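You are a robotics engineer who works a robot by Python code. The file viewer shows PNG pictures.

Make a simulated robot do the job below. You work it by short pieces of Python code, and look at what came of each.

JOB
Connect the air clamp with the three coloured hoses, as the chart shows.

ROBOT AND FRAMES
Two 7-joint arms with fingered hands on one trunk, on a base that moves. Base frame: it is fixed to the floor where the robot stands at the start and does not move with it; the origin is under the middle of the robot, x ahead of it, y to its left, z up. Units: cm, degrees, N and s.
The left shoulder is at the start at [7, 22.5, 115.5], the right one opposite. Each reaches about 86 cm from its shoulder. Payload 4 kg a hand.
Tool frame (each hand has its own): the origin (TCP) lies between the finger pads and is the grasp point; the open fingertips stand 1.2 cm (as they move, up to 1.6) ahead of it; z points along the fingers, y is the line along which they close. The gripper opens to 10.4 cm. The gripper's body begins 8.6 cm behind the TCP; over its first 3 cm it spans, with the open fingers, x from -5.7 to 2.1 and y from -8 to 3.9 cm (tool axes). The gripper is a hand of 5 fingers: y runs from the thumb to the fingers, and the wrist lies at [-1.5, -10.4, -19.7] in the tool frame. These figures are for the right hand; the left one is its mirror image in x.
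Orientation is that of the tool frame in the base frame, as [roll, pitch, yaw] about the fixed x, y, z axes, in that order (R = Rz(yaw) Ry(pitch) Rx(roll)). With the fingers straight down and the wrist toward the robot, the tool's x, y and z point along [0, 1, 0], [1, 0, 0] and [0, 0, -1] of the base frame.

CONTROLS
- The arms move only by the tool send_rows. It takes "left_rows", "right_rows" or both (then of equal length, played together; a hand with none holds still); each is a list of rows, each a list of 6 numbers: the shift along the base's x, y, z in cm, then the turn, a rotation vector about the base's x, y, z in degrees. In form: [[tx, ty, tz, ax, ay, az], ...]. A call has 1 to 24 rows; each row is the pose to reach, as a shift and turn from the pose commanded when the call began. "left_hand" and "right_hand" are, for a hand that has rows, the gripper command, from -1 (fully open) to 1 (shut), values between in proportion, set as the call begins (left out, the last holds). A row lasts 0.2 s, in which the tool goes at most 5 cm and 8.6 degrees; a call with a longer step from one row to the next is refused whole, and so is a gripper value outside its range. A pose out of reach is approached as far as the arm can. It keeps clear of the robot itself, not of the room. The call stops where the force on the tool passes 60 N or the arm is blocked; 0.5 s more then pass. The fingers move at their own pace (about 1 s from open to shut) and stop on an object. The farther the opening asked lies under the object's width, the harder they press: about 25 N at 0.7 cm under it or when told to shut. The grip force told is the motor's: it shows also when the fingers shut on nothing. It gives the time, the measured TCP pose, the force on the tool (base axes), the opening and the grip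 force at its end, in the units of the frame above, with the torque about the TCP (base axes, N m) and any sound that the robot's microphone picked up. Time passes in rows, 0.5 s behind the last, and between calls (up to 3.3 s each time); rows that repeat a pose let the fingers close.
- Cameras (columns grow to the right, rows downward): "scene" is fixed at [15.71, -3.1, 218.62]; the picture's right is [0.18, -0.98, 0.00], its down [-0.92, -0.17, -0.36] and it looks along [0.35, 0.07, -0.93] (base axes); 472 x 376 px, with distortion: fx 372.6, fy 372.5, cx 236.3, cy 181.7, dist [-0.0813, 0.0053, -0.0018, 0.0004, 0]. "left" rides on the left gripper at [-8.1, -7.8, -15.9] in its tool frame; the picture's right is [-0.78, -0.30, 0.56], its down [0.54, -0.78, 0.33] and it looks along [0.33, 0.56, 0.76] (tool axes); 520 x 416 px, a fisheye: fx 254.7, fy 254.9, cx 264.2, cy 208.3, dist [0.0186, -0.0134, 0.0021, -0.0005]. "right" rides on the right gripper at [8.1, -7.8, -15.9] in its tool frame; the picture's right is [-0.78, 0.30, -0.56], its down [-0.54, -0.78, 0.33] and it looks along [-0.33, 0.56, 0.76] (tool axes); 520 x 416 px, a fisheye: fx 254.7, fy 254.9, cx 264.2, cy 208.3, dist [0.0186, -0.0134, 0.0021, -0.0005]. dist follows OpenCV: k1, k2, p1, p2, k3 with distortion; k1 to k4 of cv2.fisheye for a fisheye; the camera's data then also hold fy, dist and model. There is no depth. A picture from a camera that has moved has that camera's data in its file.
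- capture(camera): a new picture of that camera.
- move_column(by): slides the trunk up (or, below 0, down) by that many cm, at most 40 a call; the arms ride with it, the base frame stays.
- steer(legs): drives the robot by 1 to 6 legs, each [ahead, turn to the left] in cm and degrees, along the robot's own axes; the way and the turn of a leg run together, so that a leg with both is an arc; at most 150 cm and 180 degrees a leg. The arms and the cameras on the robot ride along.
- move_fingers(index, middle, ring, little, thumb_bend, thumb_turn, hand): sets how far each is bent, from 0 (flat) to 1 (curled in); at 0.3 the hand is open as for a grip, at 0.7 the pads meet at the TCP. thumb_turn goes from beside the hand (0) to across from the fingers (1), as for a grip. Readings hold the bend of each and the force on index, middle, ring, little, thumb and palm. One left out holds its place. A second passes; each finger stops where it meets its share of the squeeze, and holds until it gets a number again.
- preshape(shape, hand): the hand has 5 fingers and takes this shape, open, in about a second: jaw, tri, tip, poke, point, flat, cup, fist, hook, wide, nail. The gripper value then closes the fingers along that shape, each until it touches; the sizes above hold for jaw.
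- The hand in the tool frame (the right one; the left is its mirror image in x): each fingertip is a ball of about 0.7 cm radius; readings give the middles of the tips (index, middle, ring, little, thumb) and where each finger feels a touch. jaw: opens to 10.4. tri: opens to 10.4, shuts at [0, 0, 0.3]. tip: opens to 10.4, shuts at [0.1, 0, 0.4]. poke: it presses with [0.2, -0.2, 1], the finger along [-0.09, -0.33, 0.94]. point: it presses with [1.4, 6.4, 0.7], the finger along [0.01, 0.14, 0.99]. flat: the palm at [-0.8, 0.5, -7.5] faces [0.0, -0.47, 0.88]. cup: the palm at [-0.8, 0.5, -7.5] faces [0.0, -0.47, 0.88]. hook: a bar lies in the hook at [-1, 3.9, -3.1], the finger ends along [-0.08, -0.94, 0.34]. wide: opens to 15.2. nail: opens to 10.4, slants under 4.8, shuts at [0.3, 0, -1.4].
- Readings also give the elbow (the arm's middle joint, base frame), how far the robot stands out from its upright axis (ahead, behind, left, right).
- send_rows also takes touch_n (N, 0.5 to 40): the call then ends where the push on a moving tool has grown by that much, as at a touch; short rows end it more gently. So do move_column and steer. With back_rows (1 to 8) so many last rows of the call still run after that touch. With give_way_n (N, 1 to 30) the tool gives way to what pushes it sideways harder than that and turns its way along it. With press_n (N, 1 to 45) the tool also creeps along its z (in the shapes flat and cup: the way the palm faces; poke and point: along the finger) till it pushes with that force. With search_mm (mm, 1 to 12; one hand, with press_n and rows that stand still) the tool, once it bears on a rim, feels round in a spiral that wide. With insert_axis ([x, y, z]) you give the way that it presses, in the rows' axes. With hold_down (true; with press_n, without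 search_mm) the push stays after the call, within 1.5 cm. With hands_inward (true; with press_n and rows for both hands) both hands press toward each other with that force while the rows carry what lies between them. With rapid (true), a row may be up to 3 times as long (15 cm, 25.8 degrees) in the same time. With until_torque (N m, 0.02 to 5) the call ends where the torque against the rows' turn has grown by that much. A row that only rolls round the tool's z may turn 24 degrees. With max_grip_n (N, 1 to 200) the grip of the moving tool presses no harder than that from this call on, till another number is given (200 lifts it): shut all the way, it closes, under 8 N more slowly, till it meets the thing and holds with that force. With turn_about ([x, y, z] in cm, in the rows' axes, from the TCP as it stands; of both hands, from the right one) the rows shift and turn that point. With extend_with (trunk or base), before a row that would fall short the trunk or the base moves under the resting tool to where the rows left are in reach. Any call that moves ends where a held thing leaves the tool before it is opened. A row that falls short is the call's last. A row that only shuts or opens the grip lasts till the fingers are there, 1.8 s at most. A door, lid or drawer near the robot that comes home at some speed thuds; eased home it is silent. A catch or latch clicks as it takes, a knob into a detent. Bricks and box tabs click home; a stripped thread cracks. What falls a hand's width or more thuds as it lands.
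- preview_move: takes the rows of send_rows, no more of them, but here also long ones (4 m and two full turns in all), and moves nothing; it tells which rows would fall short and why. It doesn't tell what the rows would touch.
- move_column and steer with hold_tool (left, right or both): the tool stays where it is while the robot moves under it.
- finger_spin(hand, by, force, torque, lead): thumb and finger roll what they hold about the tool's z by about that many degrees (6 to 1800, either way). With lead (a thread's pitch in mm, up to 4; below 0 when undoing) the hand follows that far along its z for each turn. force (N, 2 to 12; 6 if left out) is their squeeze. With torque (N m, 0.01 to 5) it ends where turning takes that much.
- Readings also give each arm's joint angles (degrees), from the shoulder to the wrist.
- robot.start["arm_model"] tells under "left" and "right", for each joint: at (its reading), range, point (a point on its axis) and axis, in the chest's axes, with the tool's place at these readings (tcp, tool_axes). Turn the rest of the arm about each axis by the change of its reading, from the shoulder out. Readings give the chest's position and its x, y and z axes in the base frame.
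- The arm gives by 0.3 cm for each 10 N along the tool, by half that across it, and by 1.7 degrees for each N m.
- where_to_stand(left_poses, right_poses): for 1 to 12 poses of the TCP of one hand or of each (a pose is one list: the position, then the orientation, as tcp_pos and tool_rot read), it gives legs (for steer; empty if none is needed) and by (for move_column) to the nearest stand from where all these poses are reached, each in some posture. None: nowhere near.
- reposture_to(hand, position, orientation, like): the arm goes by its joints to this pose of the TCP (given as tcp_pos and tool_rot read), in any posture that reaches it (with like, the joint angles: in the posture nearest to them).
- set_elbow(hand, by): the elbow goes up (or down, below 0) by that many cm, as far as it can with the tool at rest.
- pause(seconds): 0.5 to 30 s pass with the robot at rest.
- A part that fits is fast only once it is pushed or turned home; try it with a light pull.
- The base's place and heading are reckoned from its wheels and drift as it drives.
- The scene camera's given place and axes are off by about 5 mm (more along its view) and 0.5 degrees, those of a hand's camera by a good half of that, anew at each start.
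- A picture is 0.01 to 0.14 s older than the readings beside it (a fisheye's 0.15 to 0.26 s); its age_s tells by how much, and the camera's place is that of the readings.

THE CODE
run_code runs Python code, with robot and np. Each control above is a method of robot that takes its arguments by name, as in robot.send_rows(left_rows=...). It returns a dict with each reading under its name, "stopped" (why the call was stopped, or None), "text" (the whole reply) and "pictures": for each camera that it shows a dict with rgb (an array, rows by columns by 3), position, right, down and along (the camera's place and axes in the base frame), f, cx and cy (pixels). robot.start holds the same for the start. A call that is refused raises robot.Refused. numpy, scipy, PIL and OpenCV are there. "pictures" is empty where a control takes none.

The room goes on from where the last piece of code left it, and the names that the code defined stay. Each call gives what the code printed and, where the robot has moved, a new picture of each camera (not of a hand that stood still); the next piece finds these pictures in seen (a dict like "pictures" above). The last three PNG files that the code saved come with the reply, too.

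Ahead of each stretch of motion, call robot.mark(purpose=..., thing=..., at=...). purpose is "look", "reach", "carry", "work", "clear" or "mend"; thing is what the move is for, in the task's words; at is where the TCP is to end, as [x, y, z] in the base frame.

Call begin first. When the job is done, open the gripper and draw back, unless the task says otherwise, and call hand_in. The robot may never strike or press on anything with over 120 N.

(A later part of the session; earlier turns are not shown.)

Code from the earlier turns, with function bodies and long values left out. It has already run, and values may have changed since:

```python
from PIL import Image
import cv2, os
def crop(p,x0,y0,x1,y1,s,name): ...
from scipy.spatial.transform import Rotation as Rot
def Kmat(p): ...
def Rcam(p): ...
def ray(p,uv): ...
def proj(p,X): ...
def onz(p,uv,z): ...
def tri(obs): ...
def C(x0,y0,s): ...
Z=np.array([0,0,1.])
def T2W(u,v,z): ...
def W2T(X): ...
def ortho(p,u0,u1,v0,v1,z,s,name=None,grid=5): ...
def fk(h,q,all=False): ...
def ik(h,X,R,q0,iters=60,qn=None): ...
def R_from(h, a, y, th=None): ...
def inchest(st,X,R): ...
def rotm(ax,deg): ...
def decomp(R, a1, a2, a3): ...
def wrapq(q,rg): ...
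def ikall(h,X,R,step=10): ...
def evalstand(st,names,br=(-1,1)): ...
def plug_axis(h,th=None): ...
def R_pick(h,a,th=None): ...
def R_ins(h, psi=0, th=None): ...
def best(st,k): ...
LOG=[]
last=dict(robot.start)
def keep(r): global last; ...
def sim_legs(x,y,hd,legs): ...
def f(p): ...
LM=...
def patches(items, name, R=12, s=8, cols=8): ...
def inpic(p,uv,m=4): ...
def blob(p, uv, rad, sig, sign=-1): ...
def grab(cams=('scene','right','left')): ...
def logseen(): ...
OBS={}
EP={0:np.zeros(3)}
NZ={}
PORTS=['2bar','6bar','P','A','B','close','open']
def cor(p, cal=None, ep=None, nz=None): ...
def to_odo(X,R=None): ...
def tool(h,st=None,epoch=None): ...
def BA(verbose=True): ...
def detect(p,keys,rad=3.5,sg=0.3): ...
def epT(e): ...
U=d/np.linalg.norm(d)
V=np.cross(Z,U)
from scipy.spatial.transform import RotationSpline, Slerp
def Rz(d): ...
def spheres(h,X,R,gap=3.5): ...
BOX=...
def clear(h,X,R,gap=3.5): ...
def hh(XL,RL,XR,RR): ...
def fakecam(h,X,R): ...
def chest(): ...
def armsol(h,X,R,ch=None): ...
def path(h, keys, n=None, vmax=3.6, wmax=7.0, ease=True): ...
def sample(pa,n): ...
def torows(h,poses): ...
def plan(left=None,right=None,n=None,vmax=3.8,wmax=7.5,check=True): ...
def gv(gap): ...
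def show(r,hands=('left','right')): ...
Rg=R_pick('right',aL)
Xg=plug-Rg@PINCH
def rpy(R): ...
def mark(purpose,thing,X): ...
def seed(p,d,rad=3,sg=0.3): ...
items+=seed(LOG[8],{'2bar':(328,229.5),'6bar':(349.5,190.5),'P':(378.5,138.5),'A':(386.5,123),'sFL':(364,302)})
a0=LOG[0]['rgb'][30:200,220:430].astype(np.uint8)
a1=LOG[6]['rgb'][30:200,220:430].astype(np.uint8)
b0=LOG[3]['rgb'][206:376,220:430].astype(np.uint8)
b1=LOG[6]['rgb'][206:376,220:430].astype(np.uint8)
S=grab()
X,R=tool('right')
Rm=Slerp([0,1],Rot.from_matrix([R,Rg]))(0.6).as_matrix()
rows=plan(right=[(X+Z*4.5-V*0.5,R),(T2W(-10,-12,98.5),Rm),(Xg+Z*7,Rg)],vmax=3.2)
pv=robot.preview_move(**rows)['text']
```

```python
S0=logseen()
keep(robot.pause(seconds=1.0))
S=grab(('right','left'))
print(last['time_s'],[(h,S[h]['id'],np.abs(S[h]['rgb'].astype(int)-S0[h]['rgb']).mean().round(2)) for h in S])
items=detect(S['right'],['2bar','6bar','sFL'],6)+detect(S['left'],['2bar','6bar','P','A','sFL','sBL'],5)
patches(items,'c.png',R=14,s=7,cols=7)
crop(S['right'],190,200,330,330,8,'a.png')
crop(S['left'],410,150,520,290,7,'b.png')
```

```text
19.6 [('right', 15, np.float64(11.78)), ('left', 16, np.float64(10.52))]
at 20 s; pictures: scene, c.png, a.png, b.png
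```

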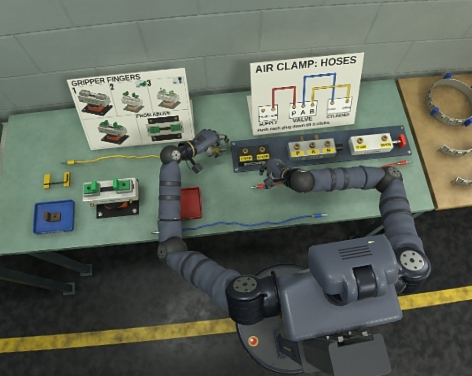

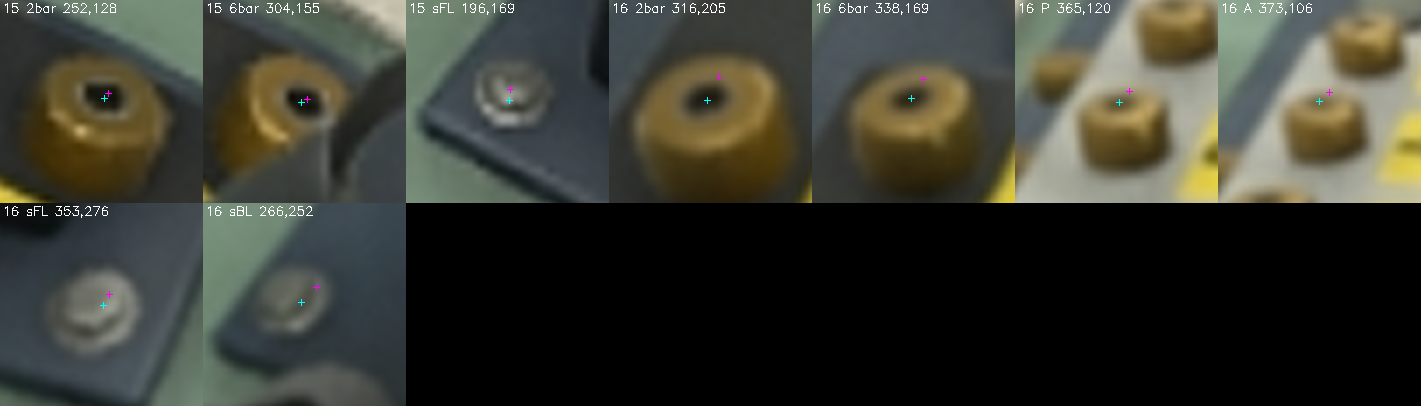

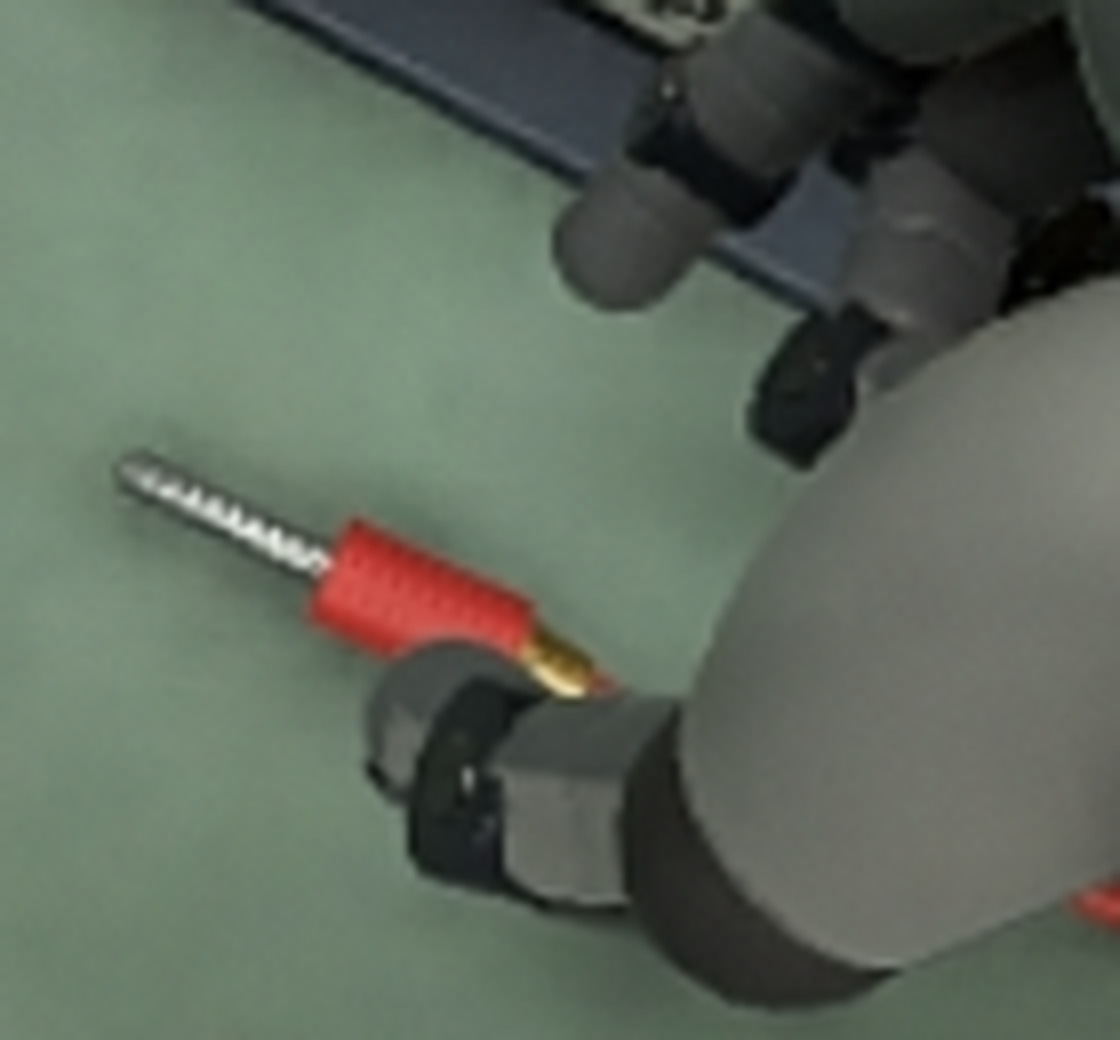

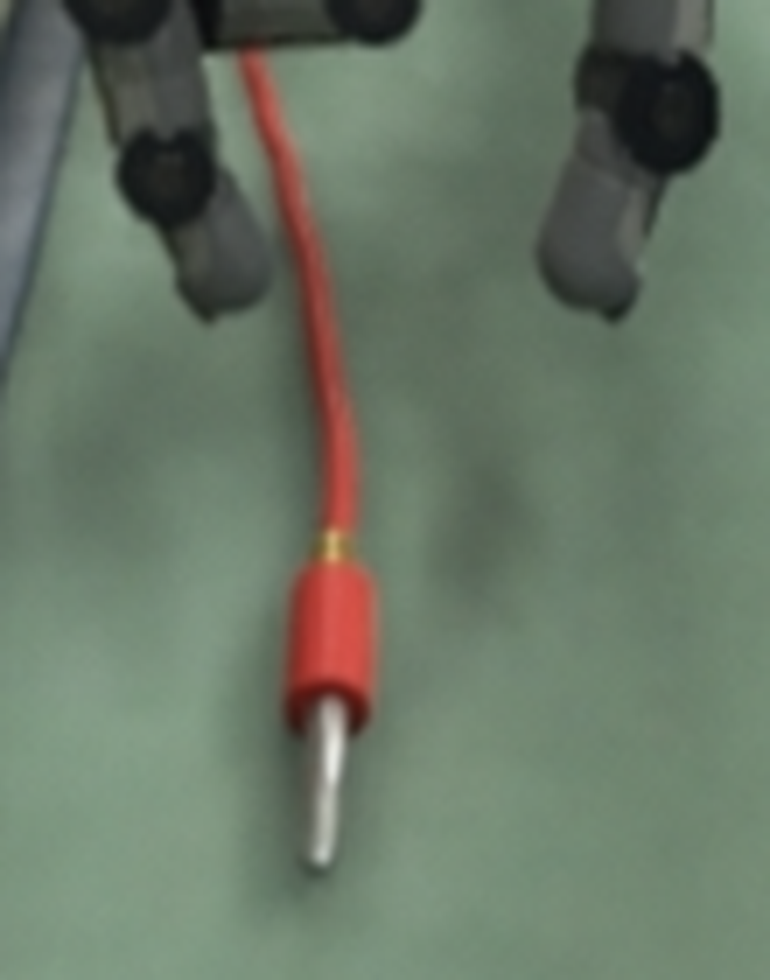

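```python
OBS[15,'sFL']=(np.array([196+(511+.5-406)/7-.5,169+(93+.5)/7-.5]),0.8)
OBS[16,'sFL']=(np.array([353+(96+.5)/7-.5,276+(305+.5-203)/7-.5]),0.8)
OBS[16,'sBL']=(np.array([266+(294+.5-203)/7-.5,252+(297+.5-203)/7-.5]),0.8)
OBS[15,'6bar']=(OBS[15,'6bar'][0],0.6)
BA(2)
a=C(190,200,8); b=C(410,150,7)
pr,pl=cor(S['right']),cor(S['left'])
for n,(ur,ul) in {'tip':(a(120,466),b(318,862)),'front':(a(334,568),b(328,712)),'ferrule':(a(560,668),b(334,548))}.items():
    X,e=tri([(pr,ur),(pl,ul)]); print(n,W2T(X),e)
def overlay(p,pts,name,x0,y0,x1,y1,s,lines=()):
    im=np.array(Image.fromarray(np.asarray(p['rgb']).astype(np.uint8)).crop((x0,y0,x1,y1)).resize(((x1-x0)*s,(y1-y0)*s),Image.BICUBIC))
    q=cor(p); f=lambda X:(proj(q,X)-[x0,y0]+.5)*s-.5
    for X in pts:
        u=f(X); cv2.drawMarker(im,(int(round(u[0])),int(round(u[1]))),(0,255,255),cv2.MARKER_CROSS,11,1)
    for L in lines: cv2.polylines(im,[np.round(f(np.array(L))*16).astype(np.int32)],False,(0,255,255),1,cv2.LINE_AA,4)
    if name: Image.fromarray(im).save(name)
    return im
X,R=tool('right'); tips=X+np.array(last['right_fingertips'])@R.T
print(W2T(tips[[0,4]]))
for n,(ur,ul) in {'index':(a(622,243),b(225,262)),'thumb':(a(437,712),b(588,255))}.items():
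    X,e=tri([(pr,ur),(pl,ul)]); print(n,W2T(X),e)
i1=overlay(S['right'],tips[[0,4]],None,190,200,330,330,6); i2=overlay(S['left'],tips[[0,4]],None,410,150,520,280,6)
Image.fromarray(np.hstack([i1,i2])).save('a.png')
```

```text
2bar [-25.93   0.21  91.19]; 6bar [-19.43   0.23  91.2 ]; A [ 0.06  0.27 91.22]; B [ 6.07  0.28 91.21]; P [-5.93  0.25 91.21]; close [19.08  0.31 91.21]; open [29.08  0.33 91.21]; sBL [-29.72   6.35  85.93]; sBR [39.74  6.2  85.93]; sFL [-29.72  -4.69  85.93]; sFR [39.82 -4.78 85.93]; 
cal {'right': array([ 0.02, -0.05,  0.11, -0.07, -0.04, -0.02]), 'left': array([ 0.02, -0.04,  0.2 , -0.34, -0.17,  0.04]), 'scene': array([ 0.06,  0.04,  0.14, -0.06,  0.12, -0.12])}
ep {0: array([0., 0., 0.]), 1: array([ 0.58, -0.34, -0.55]), 2: array([ 0.38, -0.42, -0.76])}
0 scene 9 rms 0.14 max 0.34 sBL 
1 right 8 rms 0.16 max 0.39 open [ 0.    0.01  0.   -0.03  0.    0.  ]
2 left 8 rms 0.23 max 0.53 sFL [-0.    0.    0.01 -0.02 -0.03 -0.01]
4 right 8 rms 0.14 max 0.54 sBL [ 0.    0.    0.    0.01  0.   -0.01]
5 left 7 rms 0.16 max 0.49 sBL [-0.    0.   -0.    0.01 -0.    0.01]
15 right 3 rms 0.13 max 0.32 sFL [-0.   -0.01 -0.    0.02 -0.01  0.  ]
16 left 6 rms 0.29 max 0.83 sBL [ 0.01 -0.    0.   -0.01  0.02  0.  ]
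tip [-25.37 -12.98  85.74] [ 0.22 -0.18  0.24  0.16]
front [-22.35 -12.73  85.56] [-0.17  0.15 -0.21 -0.14]
ferrule [-19.18 -12.53  85.94] [ 0.09 -0.08  0.12  0.07]
[[-21.34 -10.23  92.91]
 [-20.56 -15.48  93.1 ]]
index [-21.27 -10.38  92.8 ] [-0.13  0.13 -0.18 -0.13]
thumb [-20.73 -15.65  93.1 ] [-0.01  0.   -0.01 -0.  ]
at 20 s; pictures: a.png
```

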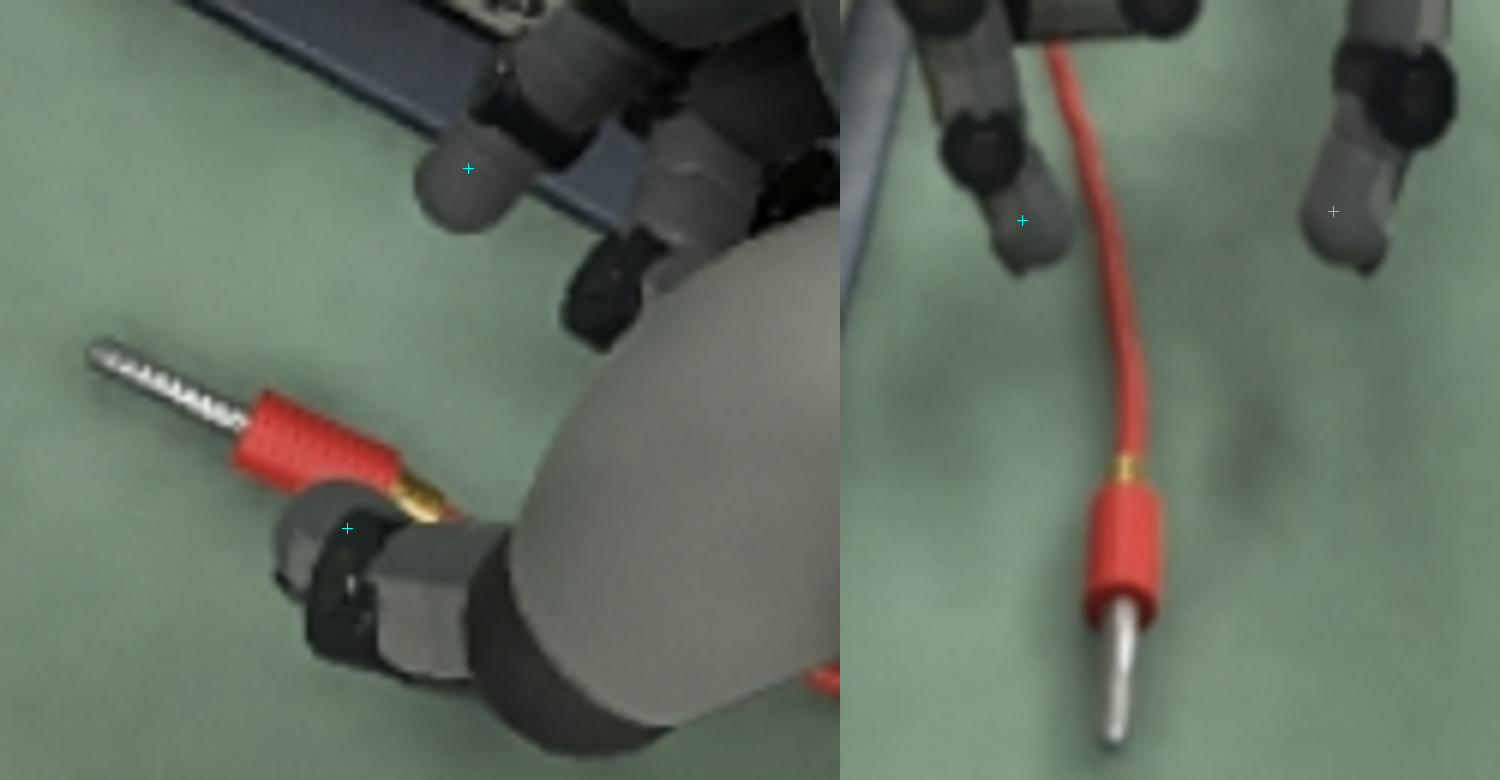

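```python
TBL=85.05; BOX['table']=([-120,-29,0],[90,30,TBL])
d=LM['open']-LM['2bar']; d[2]=0; 
plug=T2W(-21.0,-12.62,85.75); aL=-(U*1+V*0.072); aL/=np.linalg.norm(aL)
Rg=R_pick('right',aL); Xg=plug-Rg@np.array([0,-0.06,0.42])
X,R=tool('right')
poses=[(Xg+Z*z,Rg) for z in (6.3,4.5,3,1.8,1.1,0.7,0.45,0.25,0.05,-0.15)]
mark('reach','red hose, left plug',Xg)
r=keep(robot.send_rows(right_rows=torows('right',poses),right_hand=gv(2.8),touch_n=2.5)); show(r,['right'])
X,R=tool('right'); print(W2T(X+np.array(last['right_fingertips'])@R.T), W2T(Xg))
def settle(t=0.6,cams=('right','left')):
    keep(robot.pause(seconds=t)); return grab(cams)
def view2(S,X,name='a.png',R=45,s=8,pts=()):
    ims=[]
    for h in S:
        uv=proj(cor(S[h]),X); x0,y0=int(uv[0])-R,int(uv[1])-R; print(h,S[h]['id'],'origin',x0,y0,'scale',s)
        ims.append(overlay(S[h],pts,None,x0,y0,x0+2*R,y0+2*R,s))
    Image.fromarray(np.hstack(ims)).save(name)
S=settle(); view2(S,plug)
```

```text
t 23.7 stopped: stopped in row 10 (right hand): the force on the tool changed by as much as was asked; the commanded pose now lies on the row's line, as far along as the tool got
right T [-20.9  -12.63  86.26] F [0.1, -0.5, 0.7] M [0.0, 0.05, -0.01] gap 2.67 grip 0.0 ff [0.0, 0.1, 0.0, 0.1, 0.5, 0.0] 
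   tips [0.02, 1.99, 0.44] [-0.1, -2.22, 0.29] q [62.8, 17.6, -82.1, 109.4, 28.3, -78.8, 95.5] elbow [ 19. -23. 101.]
>> right joints allow a turn about the tool's z of: [100.0, -60.0]
>> stops so far: 1, the hardest at 65 N
>> stopped in row 10 (right hand): the force on the tool changed by as much as was asked; the commanded pose now lies on the row's line, as far along as the tool got
[[-21.21 -10.66  85.86]
 [-18.41 -12.89  90.38]
 [-16.64 -12.98  90.65]
 [-15.26 -13.09  90.82]
 [-20.74 -14.85  85.95]] [-20.86 -12.55  86.14]
right 17 origin 214 213 scale 8
left 18 origin 411 195 scale 8
at 24 s; pictures: scene, right, a.png
```

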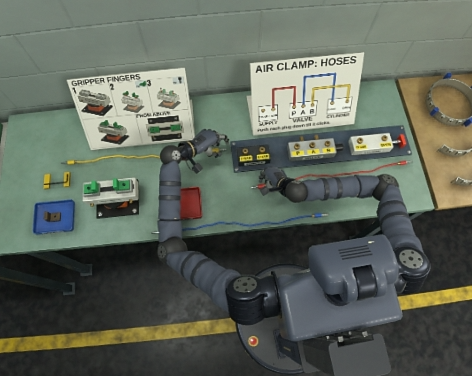

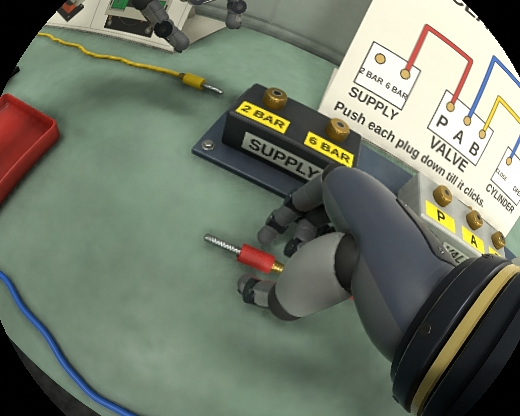

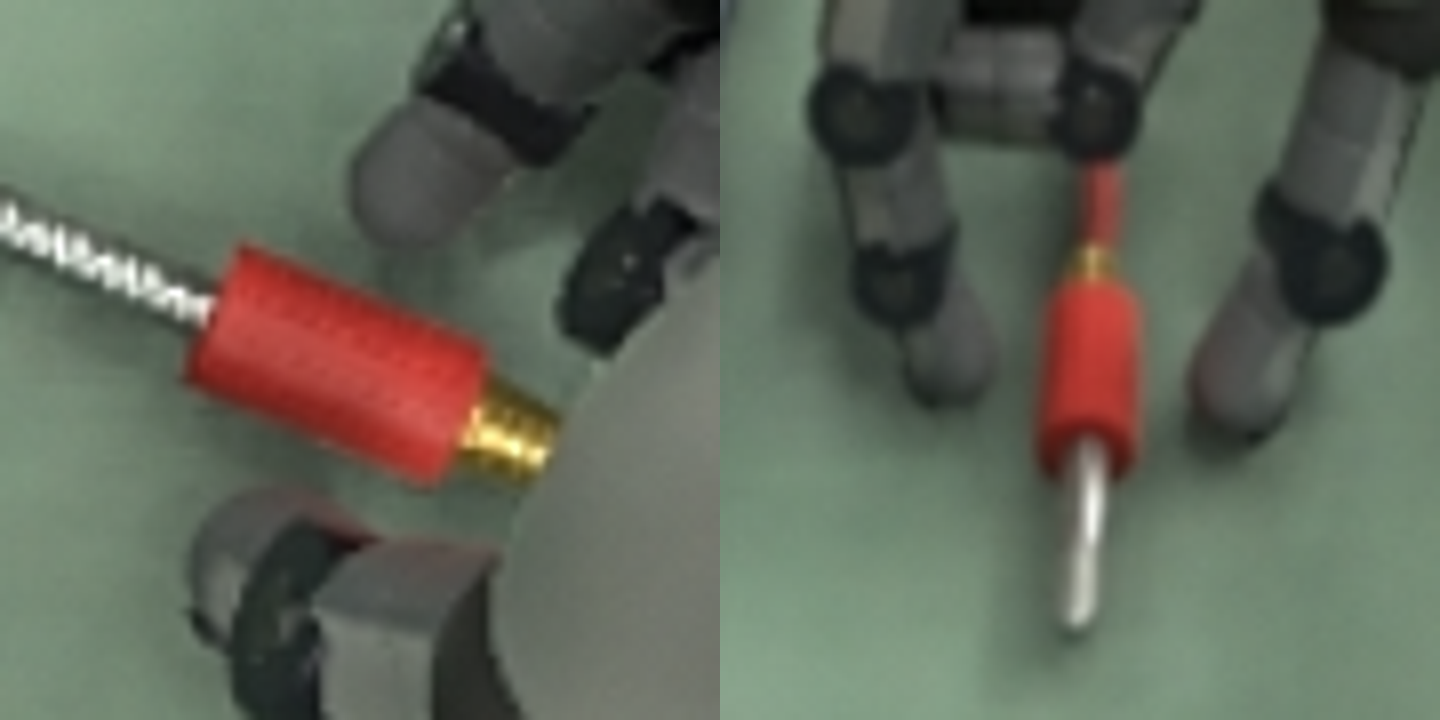

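```python
items=detect(S['right'],['2bar','6bar','P','A','B'],4)
mark('reach','red hose, left plug',Xg)
r=keep(robot.send_rows(right_rows=[[0,0,0,0,0,0]],right_hand=1,max_grip_n=7)); show(r,['right'])
r=keep(robot.send_rows(right_rows=[[0,0,0,0,0,0]],right_hand=1,max_grip_n=200)); show(r,['right'])
print(r['text'])
S=grab(('right','left')); view2(S,plug)
```

```text
t 25.8 stopped: None
right T [-20.91 -12.62  86.24] F [-0.1, -0.1, 0.8] M [-0.01, 0.0, 0.01] gap 0.96 grip 3.0 ff [3.8, 0.1, 0.1, 0.0, 4.3, 0.1] 
   tips [0.12, 1.16, 0.5] [-0.01, -1.32, 0.31] q [62.8, 17.6, -82.1, 109.4, 28.2, -78.8, 95.5] elbow [ 19. -23. 101.]
>> right joints allow a turn about the tool's z of: [100.0, -60.0]
>> stops so far: 1, the hardest at 65 N
t 26.5 stopped: None
right T [-20.9  -12.62  86.25] F [0.6, -0.6, 0.7] M [0.02, -0.02, -0.01] gap 0.86 grip 10.8 ff [10.5, 0.1, 0.0, 0.0, 10.6, 0.1] 
   tips [0.05, 1.09, 0.4] [-0.02, -1.21, 0.26] q [62.8, 17.6, -82.1, 109.4, 28.2, -78.8, 95.5] elbow [ 19. -23. 101.]
>> right joints allow a turn about the tool's z of: [100.0, -60.0]
>> stops so far: 1, the hardest at 65 N
time_s: 26.5
left_tcp_pos: [73.69, 13.12, 94.86]
left_tool_rot: [153.8, 18.1, 56.4]
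left_ft_force: [0.4, -0.7, -0.5]
left_mean force: [-0.08, 0.72, -0.15]
left_ft_torque: [0.01, -0.01, 0.0]
left_finger_gap: 3.53
left_finger_force: 0.0
left_shape: tip
left_bend: [0.56, 0.93, 0.95, 0.96, 0.57, 1.0]
left_finger forces: [0.1, 0.0, 0.0, 0.0, 0.0, 0.0]
left_fingertips: [[-0.04, 2.5, 0.48], [0.93, -0.34, -4.78], [2.5, -0.78, -5.5], [3.62, -0.73, -6.18], [0.09, -2.57, 0.28]]
left_joint angles: [45.8, 40.0, -26.4, 76.1, 100.5, -67.2, -35.7]
left_elbow: [32.7, 20.7, 98.63]
right_tcp_pos: [65.29, -3.7, 86.25]
right_tool_rot: [179.9, -19.8, 112.0]
right_ft_force: [0.6, -0.6, 0.7]
right_mean force: [-0.18, -0.18, 0.49]
right_ft_torque: [0.02, -0.02, -0.01]
right_finger_gap: 0.86
right_finger_force: 10.8
right_shape: tip
right_bend: [0.66, 1.0, 1.0, 1.0, 0.66, 1.0]
right_finger forces: [10.5, 0.1, 0.0, 0.0, 10.6, 0.1]
right_fingertips: [[0.05, 1.09, 0.4], [-0.9, -0.3, -5.69], [-2.54, -0.59, -6.41], [-3.64, -0.55, -6.88], [-0.02, -1.21, 0.26]]
right_touch: [[0.15, 0.68, 0.56], -, -, -, [0.03, -0.73, 0.4]]
right_joint angles: [62.8, 17.6, -82.1, 109.4, 28.2, -78.8, 95.5]
right_elbow: [67.27, -44.7, 101.04]
right joints allow a turn about the tool's z of: [100.0, -60.0]
trunk travel left (down, up): [-65.0, 29.0]
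robot x, y, heading: [23.14, -29.21, 21.4]
stands out: [68.5, 27.0, 50.6, 36.5]
chest position: [23.11, -29.14, 115.39]
chest axes: [[0.9326, 0.3608, -0.0001], [-0.3608, 0.9326, -0.0001], [0.0001, 0.0001, 1.0]]
stops so far: 1, the hardest at 65 N
right 19 origin 213 213 scale 8
left 20 origin 411 195 scale 8
at 27 s; pictures: scene, right, a.png
```

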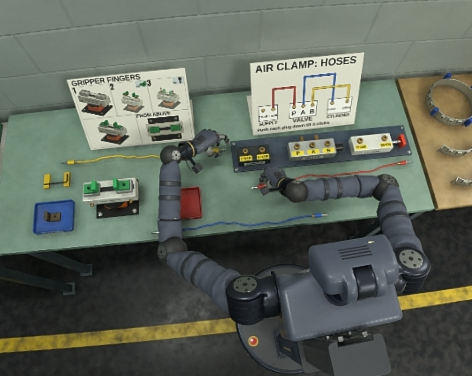

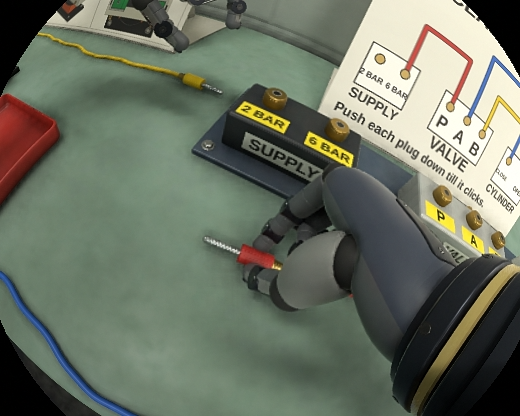

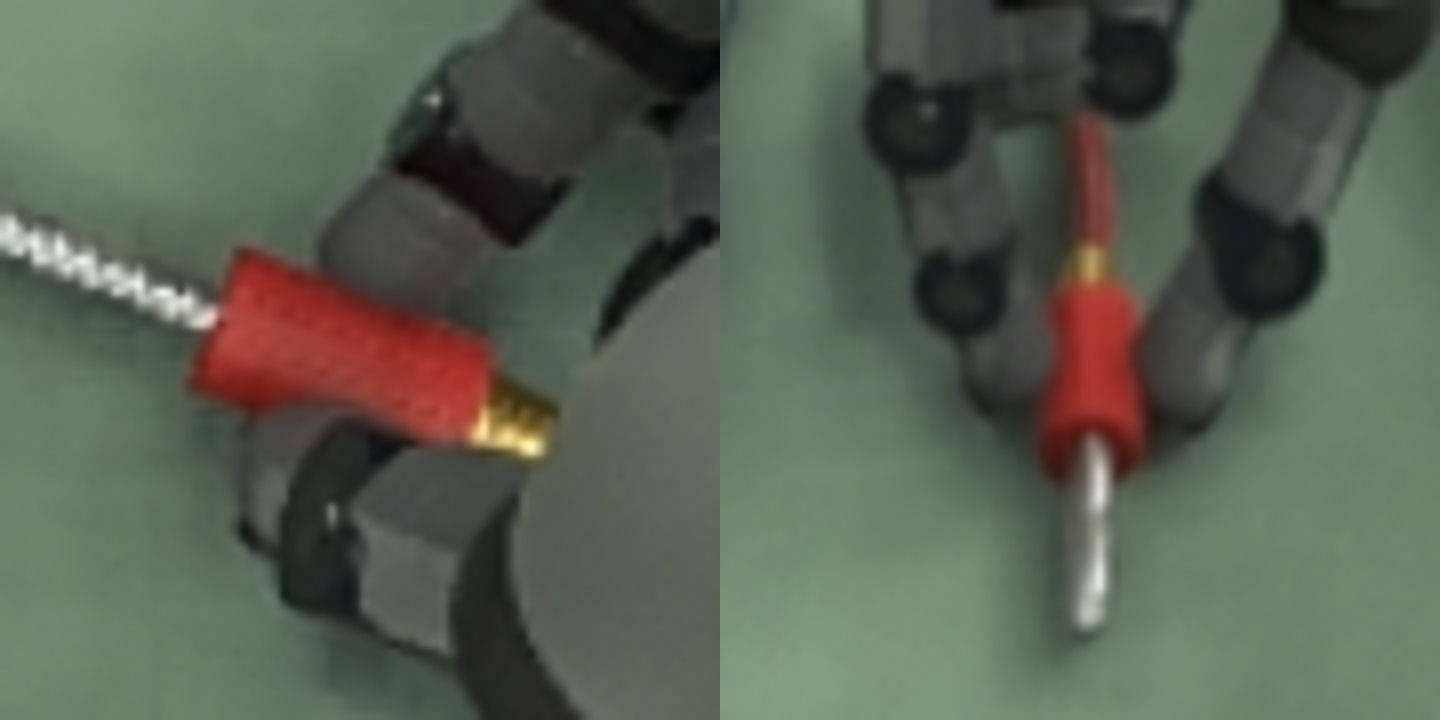

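```python
def plugpose_from(X,R,pin): return X+R@pin
PIN=np.array([0.03,-0.05,0.42])
Ri=R_ins('right',0)
X,R=tool('right')
sl=Slerp([0,1],Rot.from_matrix([R,Ri]))
hov=LM['6bar']+Z*(4.35+2.0)-Ri@PIN
keys=[(X+Z*4,R),(T2W(-21.5,-10.5,96.5),sl(0.3).as_matrix())]
rows=plan(right=keys,vmax=2.2,wmax=7)
pv=robot.preview_move(**rows)['text']; print(pv)
for t in (0.3,0.5,0.7,0.9,1): 
    Rr=sl(t).as_matrix(); Xx=keys[1][0]+(hov-keys[1][0])*(t-0.3)/0.7; print(t,np.array([U,V,Z])@Rr@plug_axis('right'),clear('right',Xx,Rr,1),round(hh(*tool('left'),Xx,Rr),1))
if 'fall short' not in pv:
    mark('carry','red hose plug to the 6 BAR port',hov)
    r=keep(robot.send_rows(**rows)); show(r,['right']); print(r['right_touch'])
    S=settle(); X,R=tool('right'); view2(S,X+R@(PIN+plug_axis('right')),R=60,s=6,pts=[X+R@(PIN+plug_axis('right')*4.35)])
```

```text
right clear {'table': (1.1, 0), 'plate': (2.7, 1), 'supply': (3.0, 2)}
n 9 hand-hand 11.5
every row is in reach
right fingertips at the last pose, as now bent (base frame): [[68.0, -1.6, 96.4], [66.3, -4.0, 102.0], [67.0, -5.4, 102.7], [67.8, -6.4, 103.3], [66.5, -3.2, 95.9]]
0.3 [-0.85 -0.33 -0.41] {} 11.5
0.5 [-0.64 -0.36 -0.67] {} 10.1
0.7 [-0.39 -0.29 -0.88] {'supply': (np.float64(5.7), 7)} 9.0
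0.9 [-0.12 -0.12 -0.99] {} 8.4
1 [-0. -0. -1.] {} 8.2
t 28.8 stopped: None
right T [-21.6  -10.28  96.6 ] F [-0.6, -0.3, -0.3] M [0.03, 0.06, 0.0] gap 0.85 grip 11.1 ff [10.2, 0.1, 0.0, 0.0, 10.3, 0.1] 
   tips [0.05, 1.09, 0.4] [0.0, -1.25, 0.31] q [80.2, 13.1, -85.4, 111.8, 30.7, -84.6, 72.6] elbow [ 16. -20. 110.]
>> right joints allow a turn about the tool's z of: [110.0, -220.0]
>> stops so far: 1, the hardest at 65 N
[[0.08, 0.65, 0.5], None, None, None, [0.01, -0.73, 0.42]]
right 21 origin 184 190 scale 6
left 22 origin 383 106 scale 6
at 29 s; pictures: scene, right, a.png
```

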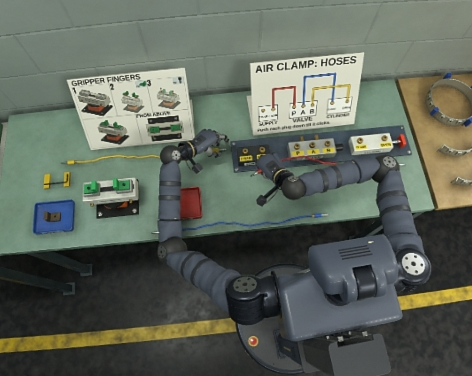

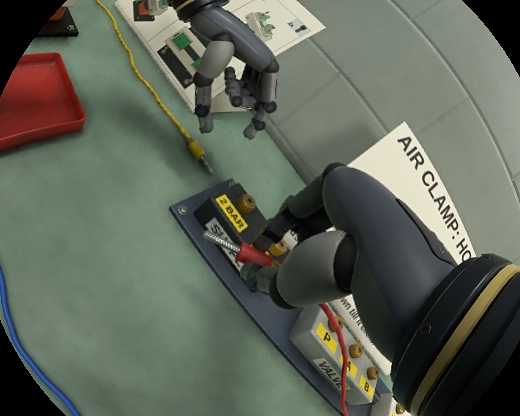

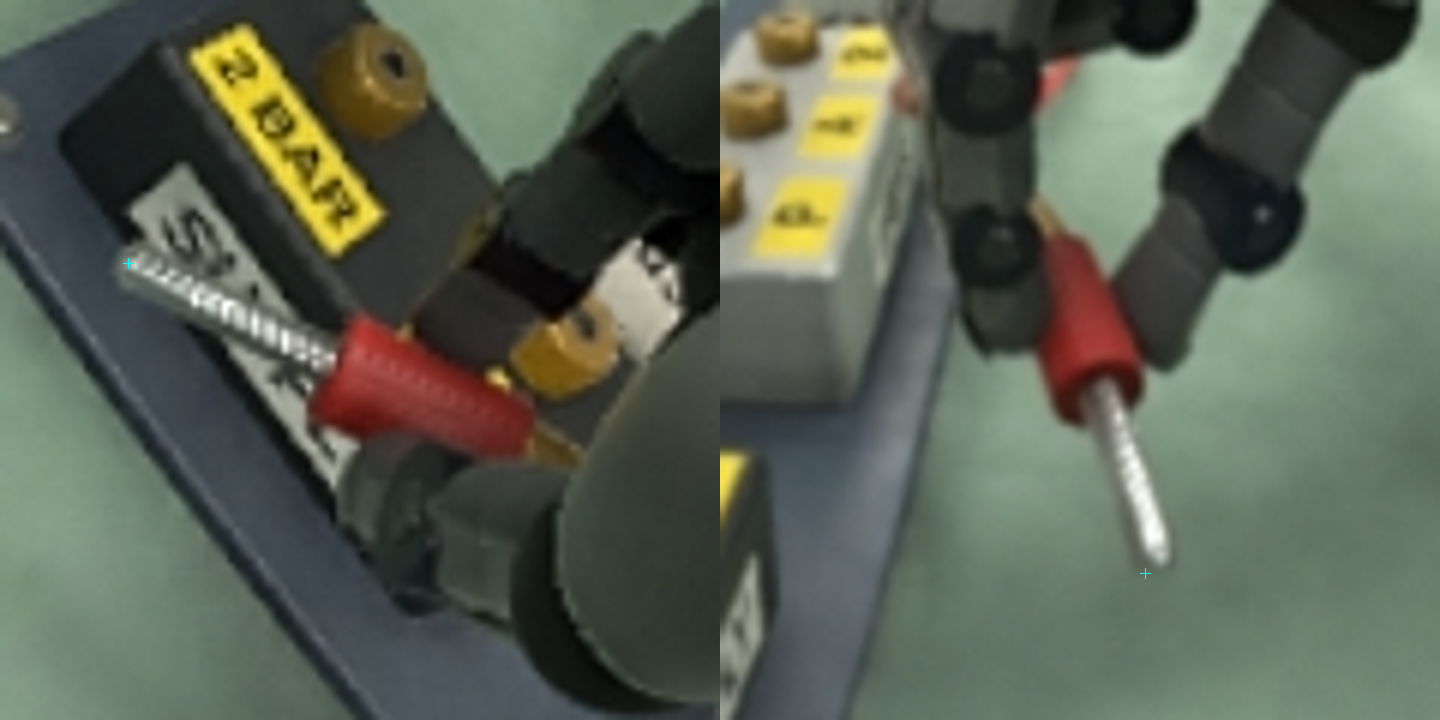

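```python
def inhand(h,obs):
    # obs: name -> {cam: (picture, uv)}; gives points in the tool frame of hand h
    out={}
    for n,o in obs.items():
        X,e=tri([(cor(p),uv) for p,uv in o]); p=[p for p,_ in o if p['cam']==h][0]
        Xt,Rt=tool(h,p['st'],p['epoch']); out[n]=Rt.T@(X-Xt); print(n,'T',W2T(X),'tool',out[n],'res',e)
    return out
a=C(184,190,6); b=lambda u,v:C(383,106,6)(u-720,v)
ih=inhand('right',{'tip':[(S['right'],a(120,262)),(S['left'],b(1161,560))],'front':[(S['right'],a(336,368)),(S['left'],b(1099,390))],'fer':[(S['right'],a(553,447)),(S['left'],b(1046,222))]})
ax=ih['tip']-ih['fer']; print(np.linalg.norm(ax),ax/np.linalg.norm(ax),plug_axis('right'))
crop(S0['scene'],0,0,1,1,1,'b.png') if False else None
crop(seen['scene'],220,110,430,240,6,'b.png')
```

```text
tip T [-25.4  -11.88  94.65] tool [ 4.24 -0.18  1.64] res [ 0.62 -0.1   0.41  0.5 ]
front T [-22.71 -10.79  95.49] tool [ 1.29 -0.22  0.98] res [-0.11  0.03 -0.07 -0.1 ]
fer T [-20.23  -9.87  96.85] tool [-1.44 -0.18 -0.19] res [-0.19  0.06 -0.12 -0.19]
5.961003850207612 [ 0.95 -0.    0.31] [0.94 0.   0.34]
at 29 s; pictures: b.png
```

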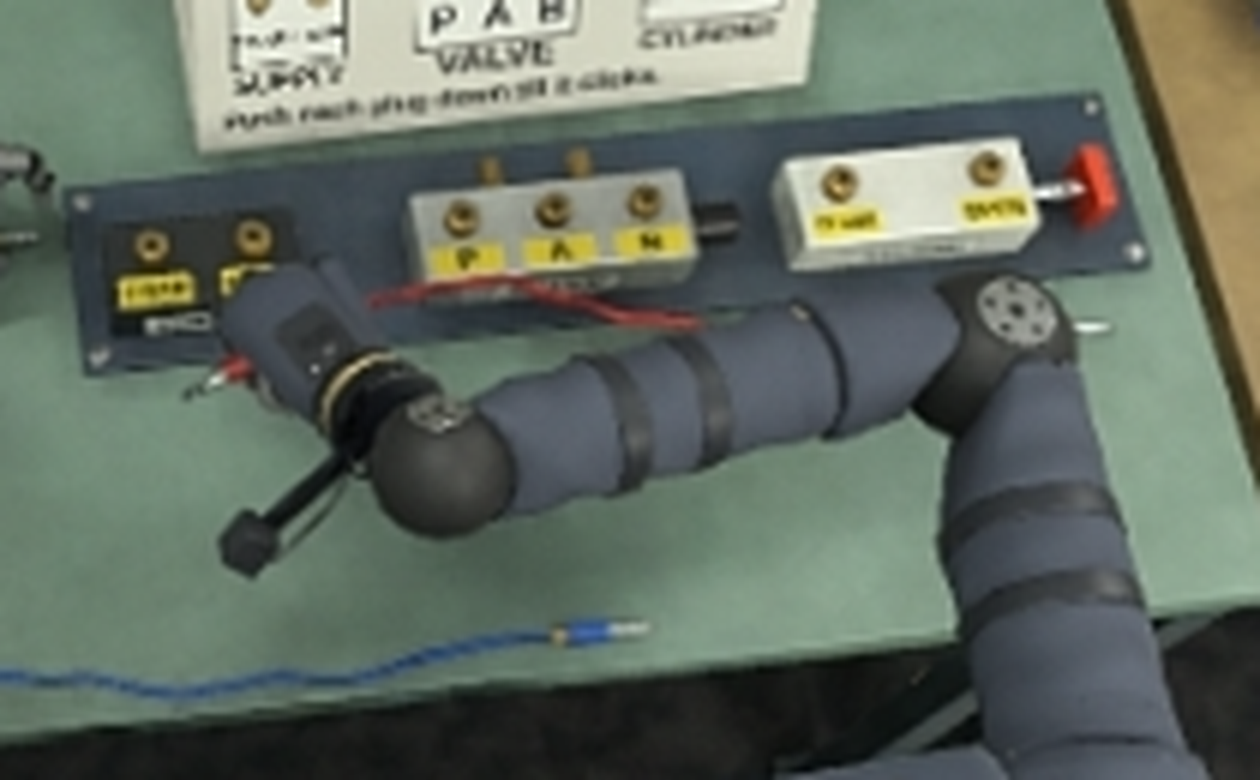

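```python
TIP=np.array([4.24,-0.18,1.66])
hov=LM['6bar']+Z*2.0-Ri@TIP
X,R=tool('right')
keys=[(T2W(-20.5,-4.5,98.2),sl(0.68).as_matrix()),(hov,Ri)]
rows=plan(right=keys,vmax=2.5,wmax=7)
pv=robot.preview_move(**rows)['text']; print(pv)
if 'fall short' not in pv:
    mark('carry','red hose plug to the 6 BAR port',hov)
    r=keep(robot.send_rows(**rows)); show(r,['right']); print(r['right_touch'])
    S=settle(); X,R=tool('right'); view2(S,X+R@TIP+Z*1,R=60,s=6,pts=[X+R@TIP,LM['6bar']])
```

```text
right clear {}
n 14 hand-hand 8.0
every row is in reach
right fingertips at the last pose, as now bent (base frame): [[77.8, 0.0, 97.4], [72.8, -3.0, 100.4], [72.8, -3.2, 102.4], [72.8, -3.4, 103.6], [78.4, -2.2, 97.4]]
t 32.7 stopped: None
right T [-19.4    0.23  97.57] F [-0.3, 0.4, -0.3] M [-0.02, 0.02, 0.03] gap 0.81 grip 11.8 ff [0.0, 0.0, 0.1, 0.0, 0.0, 0.0] 
   tips [0.25, 0.49, 0.22] [0.12, -0.56, 0.12] q [94.2, 19.3, -113.2, 105.9, 0.0, -48.1, 27.5] elbow [ 19. -20. 118.]
>> right joints allow a turn about the tool's z of: [150.0, -50.0]
>> stops so far: 1, the hardest at 65 N
Traceback (most recent call last):
  File "code27", line 10, in <module>
    r=keep(robot.send_rows(**rows)); show(r,['right']); print(r['right_touch'])
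                                                              ~^^^^^^^^^^^^^^^
KeyError: 'right_touch'
at 33 s; pictures: scene, right
```

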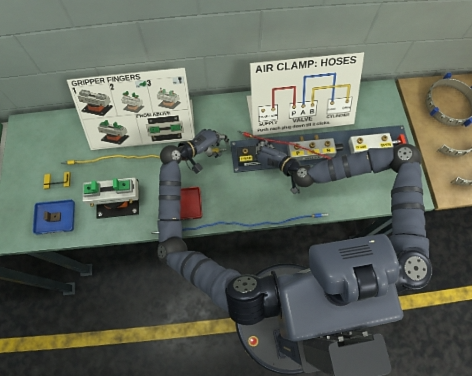

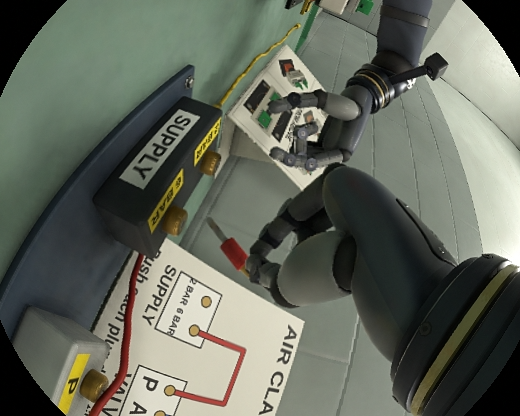

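```python
S0=logseen(); print(r['text'])
S=settle(1.5,('scene','right','left'))
crop(S['scene'],190,90,430,240,6,'a.png')
crop(S0['right'],150,170,330,330,6,'b.png')
Image.fromarray(np.hstack([S['right']['rgb'],S['left']['rgb']]).astype(np.uint8)).resize((1560,624),Image.LANCZOS).save('c.png')
```

```text
time_s: 32.7
left_tcp_pos: [73.7, 13.12, 94.85]
left_tool_rot: [153.9, 18.0, 56.4]
left_ft_force: [0.0, 0.0, -0.7]
left_ft_torque: [0.02, -0.02, 0.01]
left_finger_gap: 3.53
left_finger_force: 0.1
left_shape: tip
left_bend: [0.56, 0.93, 0.95, 0.96, 0.57, 1.0]
left_finger forces: [0.1, 0.0, 0.0, 0.1, 0.1, 0.1]
left_fingertips: [[-0.04, 2.5, 0.48], [0.93, -0.34, -4.78], [2.5, -0.78, -5.5], [3.62, -0.73, -6.18], [0.09, -2.57, 0.28]]
left_joint angles: [45.3, 39.8, -26.4, 75.8, 100.6, -66.9, -36.3]
left_elbow: [32.66, 20.6, 99.25]
right_tcp_pos: [77.99, -1.22, 97.57]
right_tool_rot: [-178.4, 70.0, -160.5]
right_ft_force: [-0.3, 0.4, -0.3]
right_ft_torque: [-0.02, 0.02, 0.03]
right_finger_gap: 0.81
right_finger_force: 11.8
right_shape: tip
right_bend: [0.71, 1.0, 1.0, 1.0, 0.66, 1.0]
right_finger forces: [0.0, 0.0, 0.1, 0.0, 0.0, 0.0]
right_fingertips: [[0.25, 0.49, 0.22], [-0.85, -0.22, -5.93], [-2.6, -0.4, -6.6], [-3.66, -0.6, -7.04], [0.12, -0.56, 0.12]]
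right_joint angles: [94.2, 19.3, -113.2, 105.9, 0.0, -48.1, 27.5]
right_elbow: [70.61, -44.61, 117.65]
right joints allow a turn about the tool's z of: [150.0, -50.0]
trunk travel left (down, up): [-65.0, 29.0]
robot x, y, heading: [23.14, -29.21, 21.4]
stands out: [68.5, 27.0, 50.6, 38.5]
chest position: [23.1, -29.09, 116.12]
chest axes: [[0.9326, 0.3608, -0.0003], [-0.3608, 0.9326, -0.0001], [0.0002, 0.0002, 1.0]]
stops so far: 1, the hardest at 65 N
at 34 s; pictures: scene, right, a.png, b.png, c.png
```

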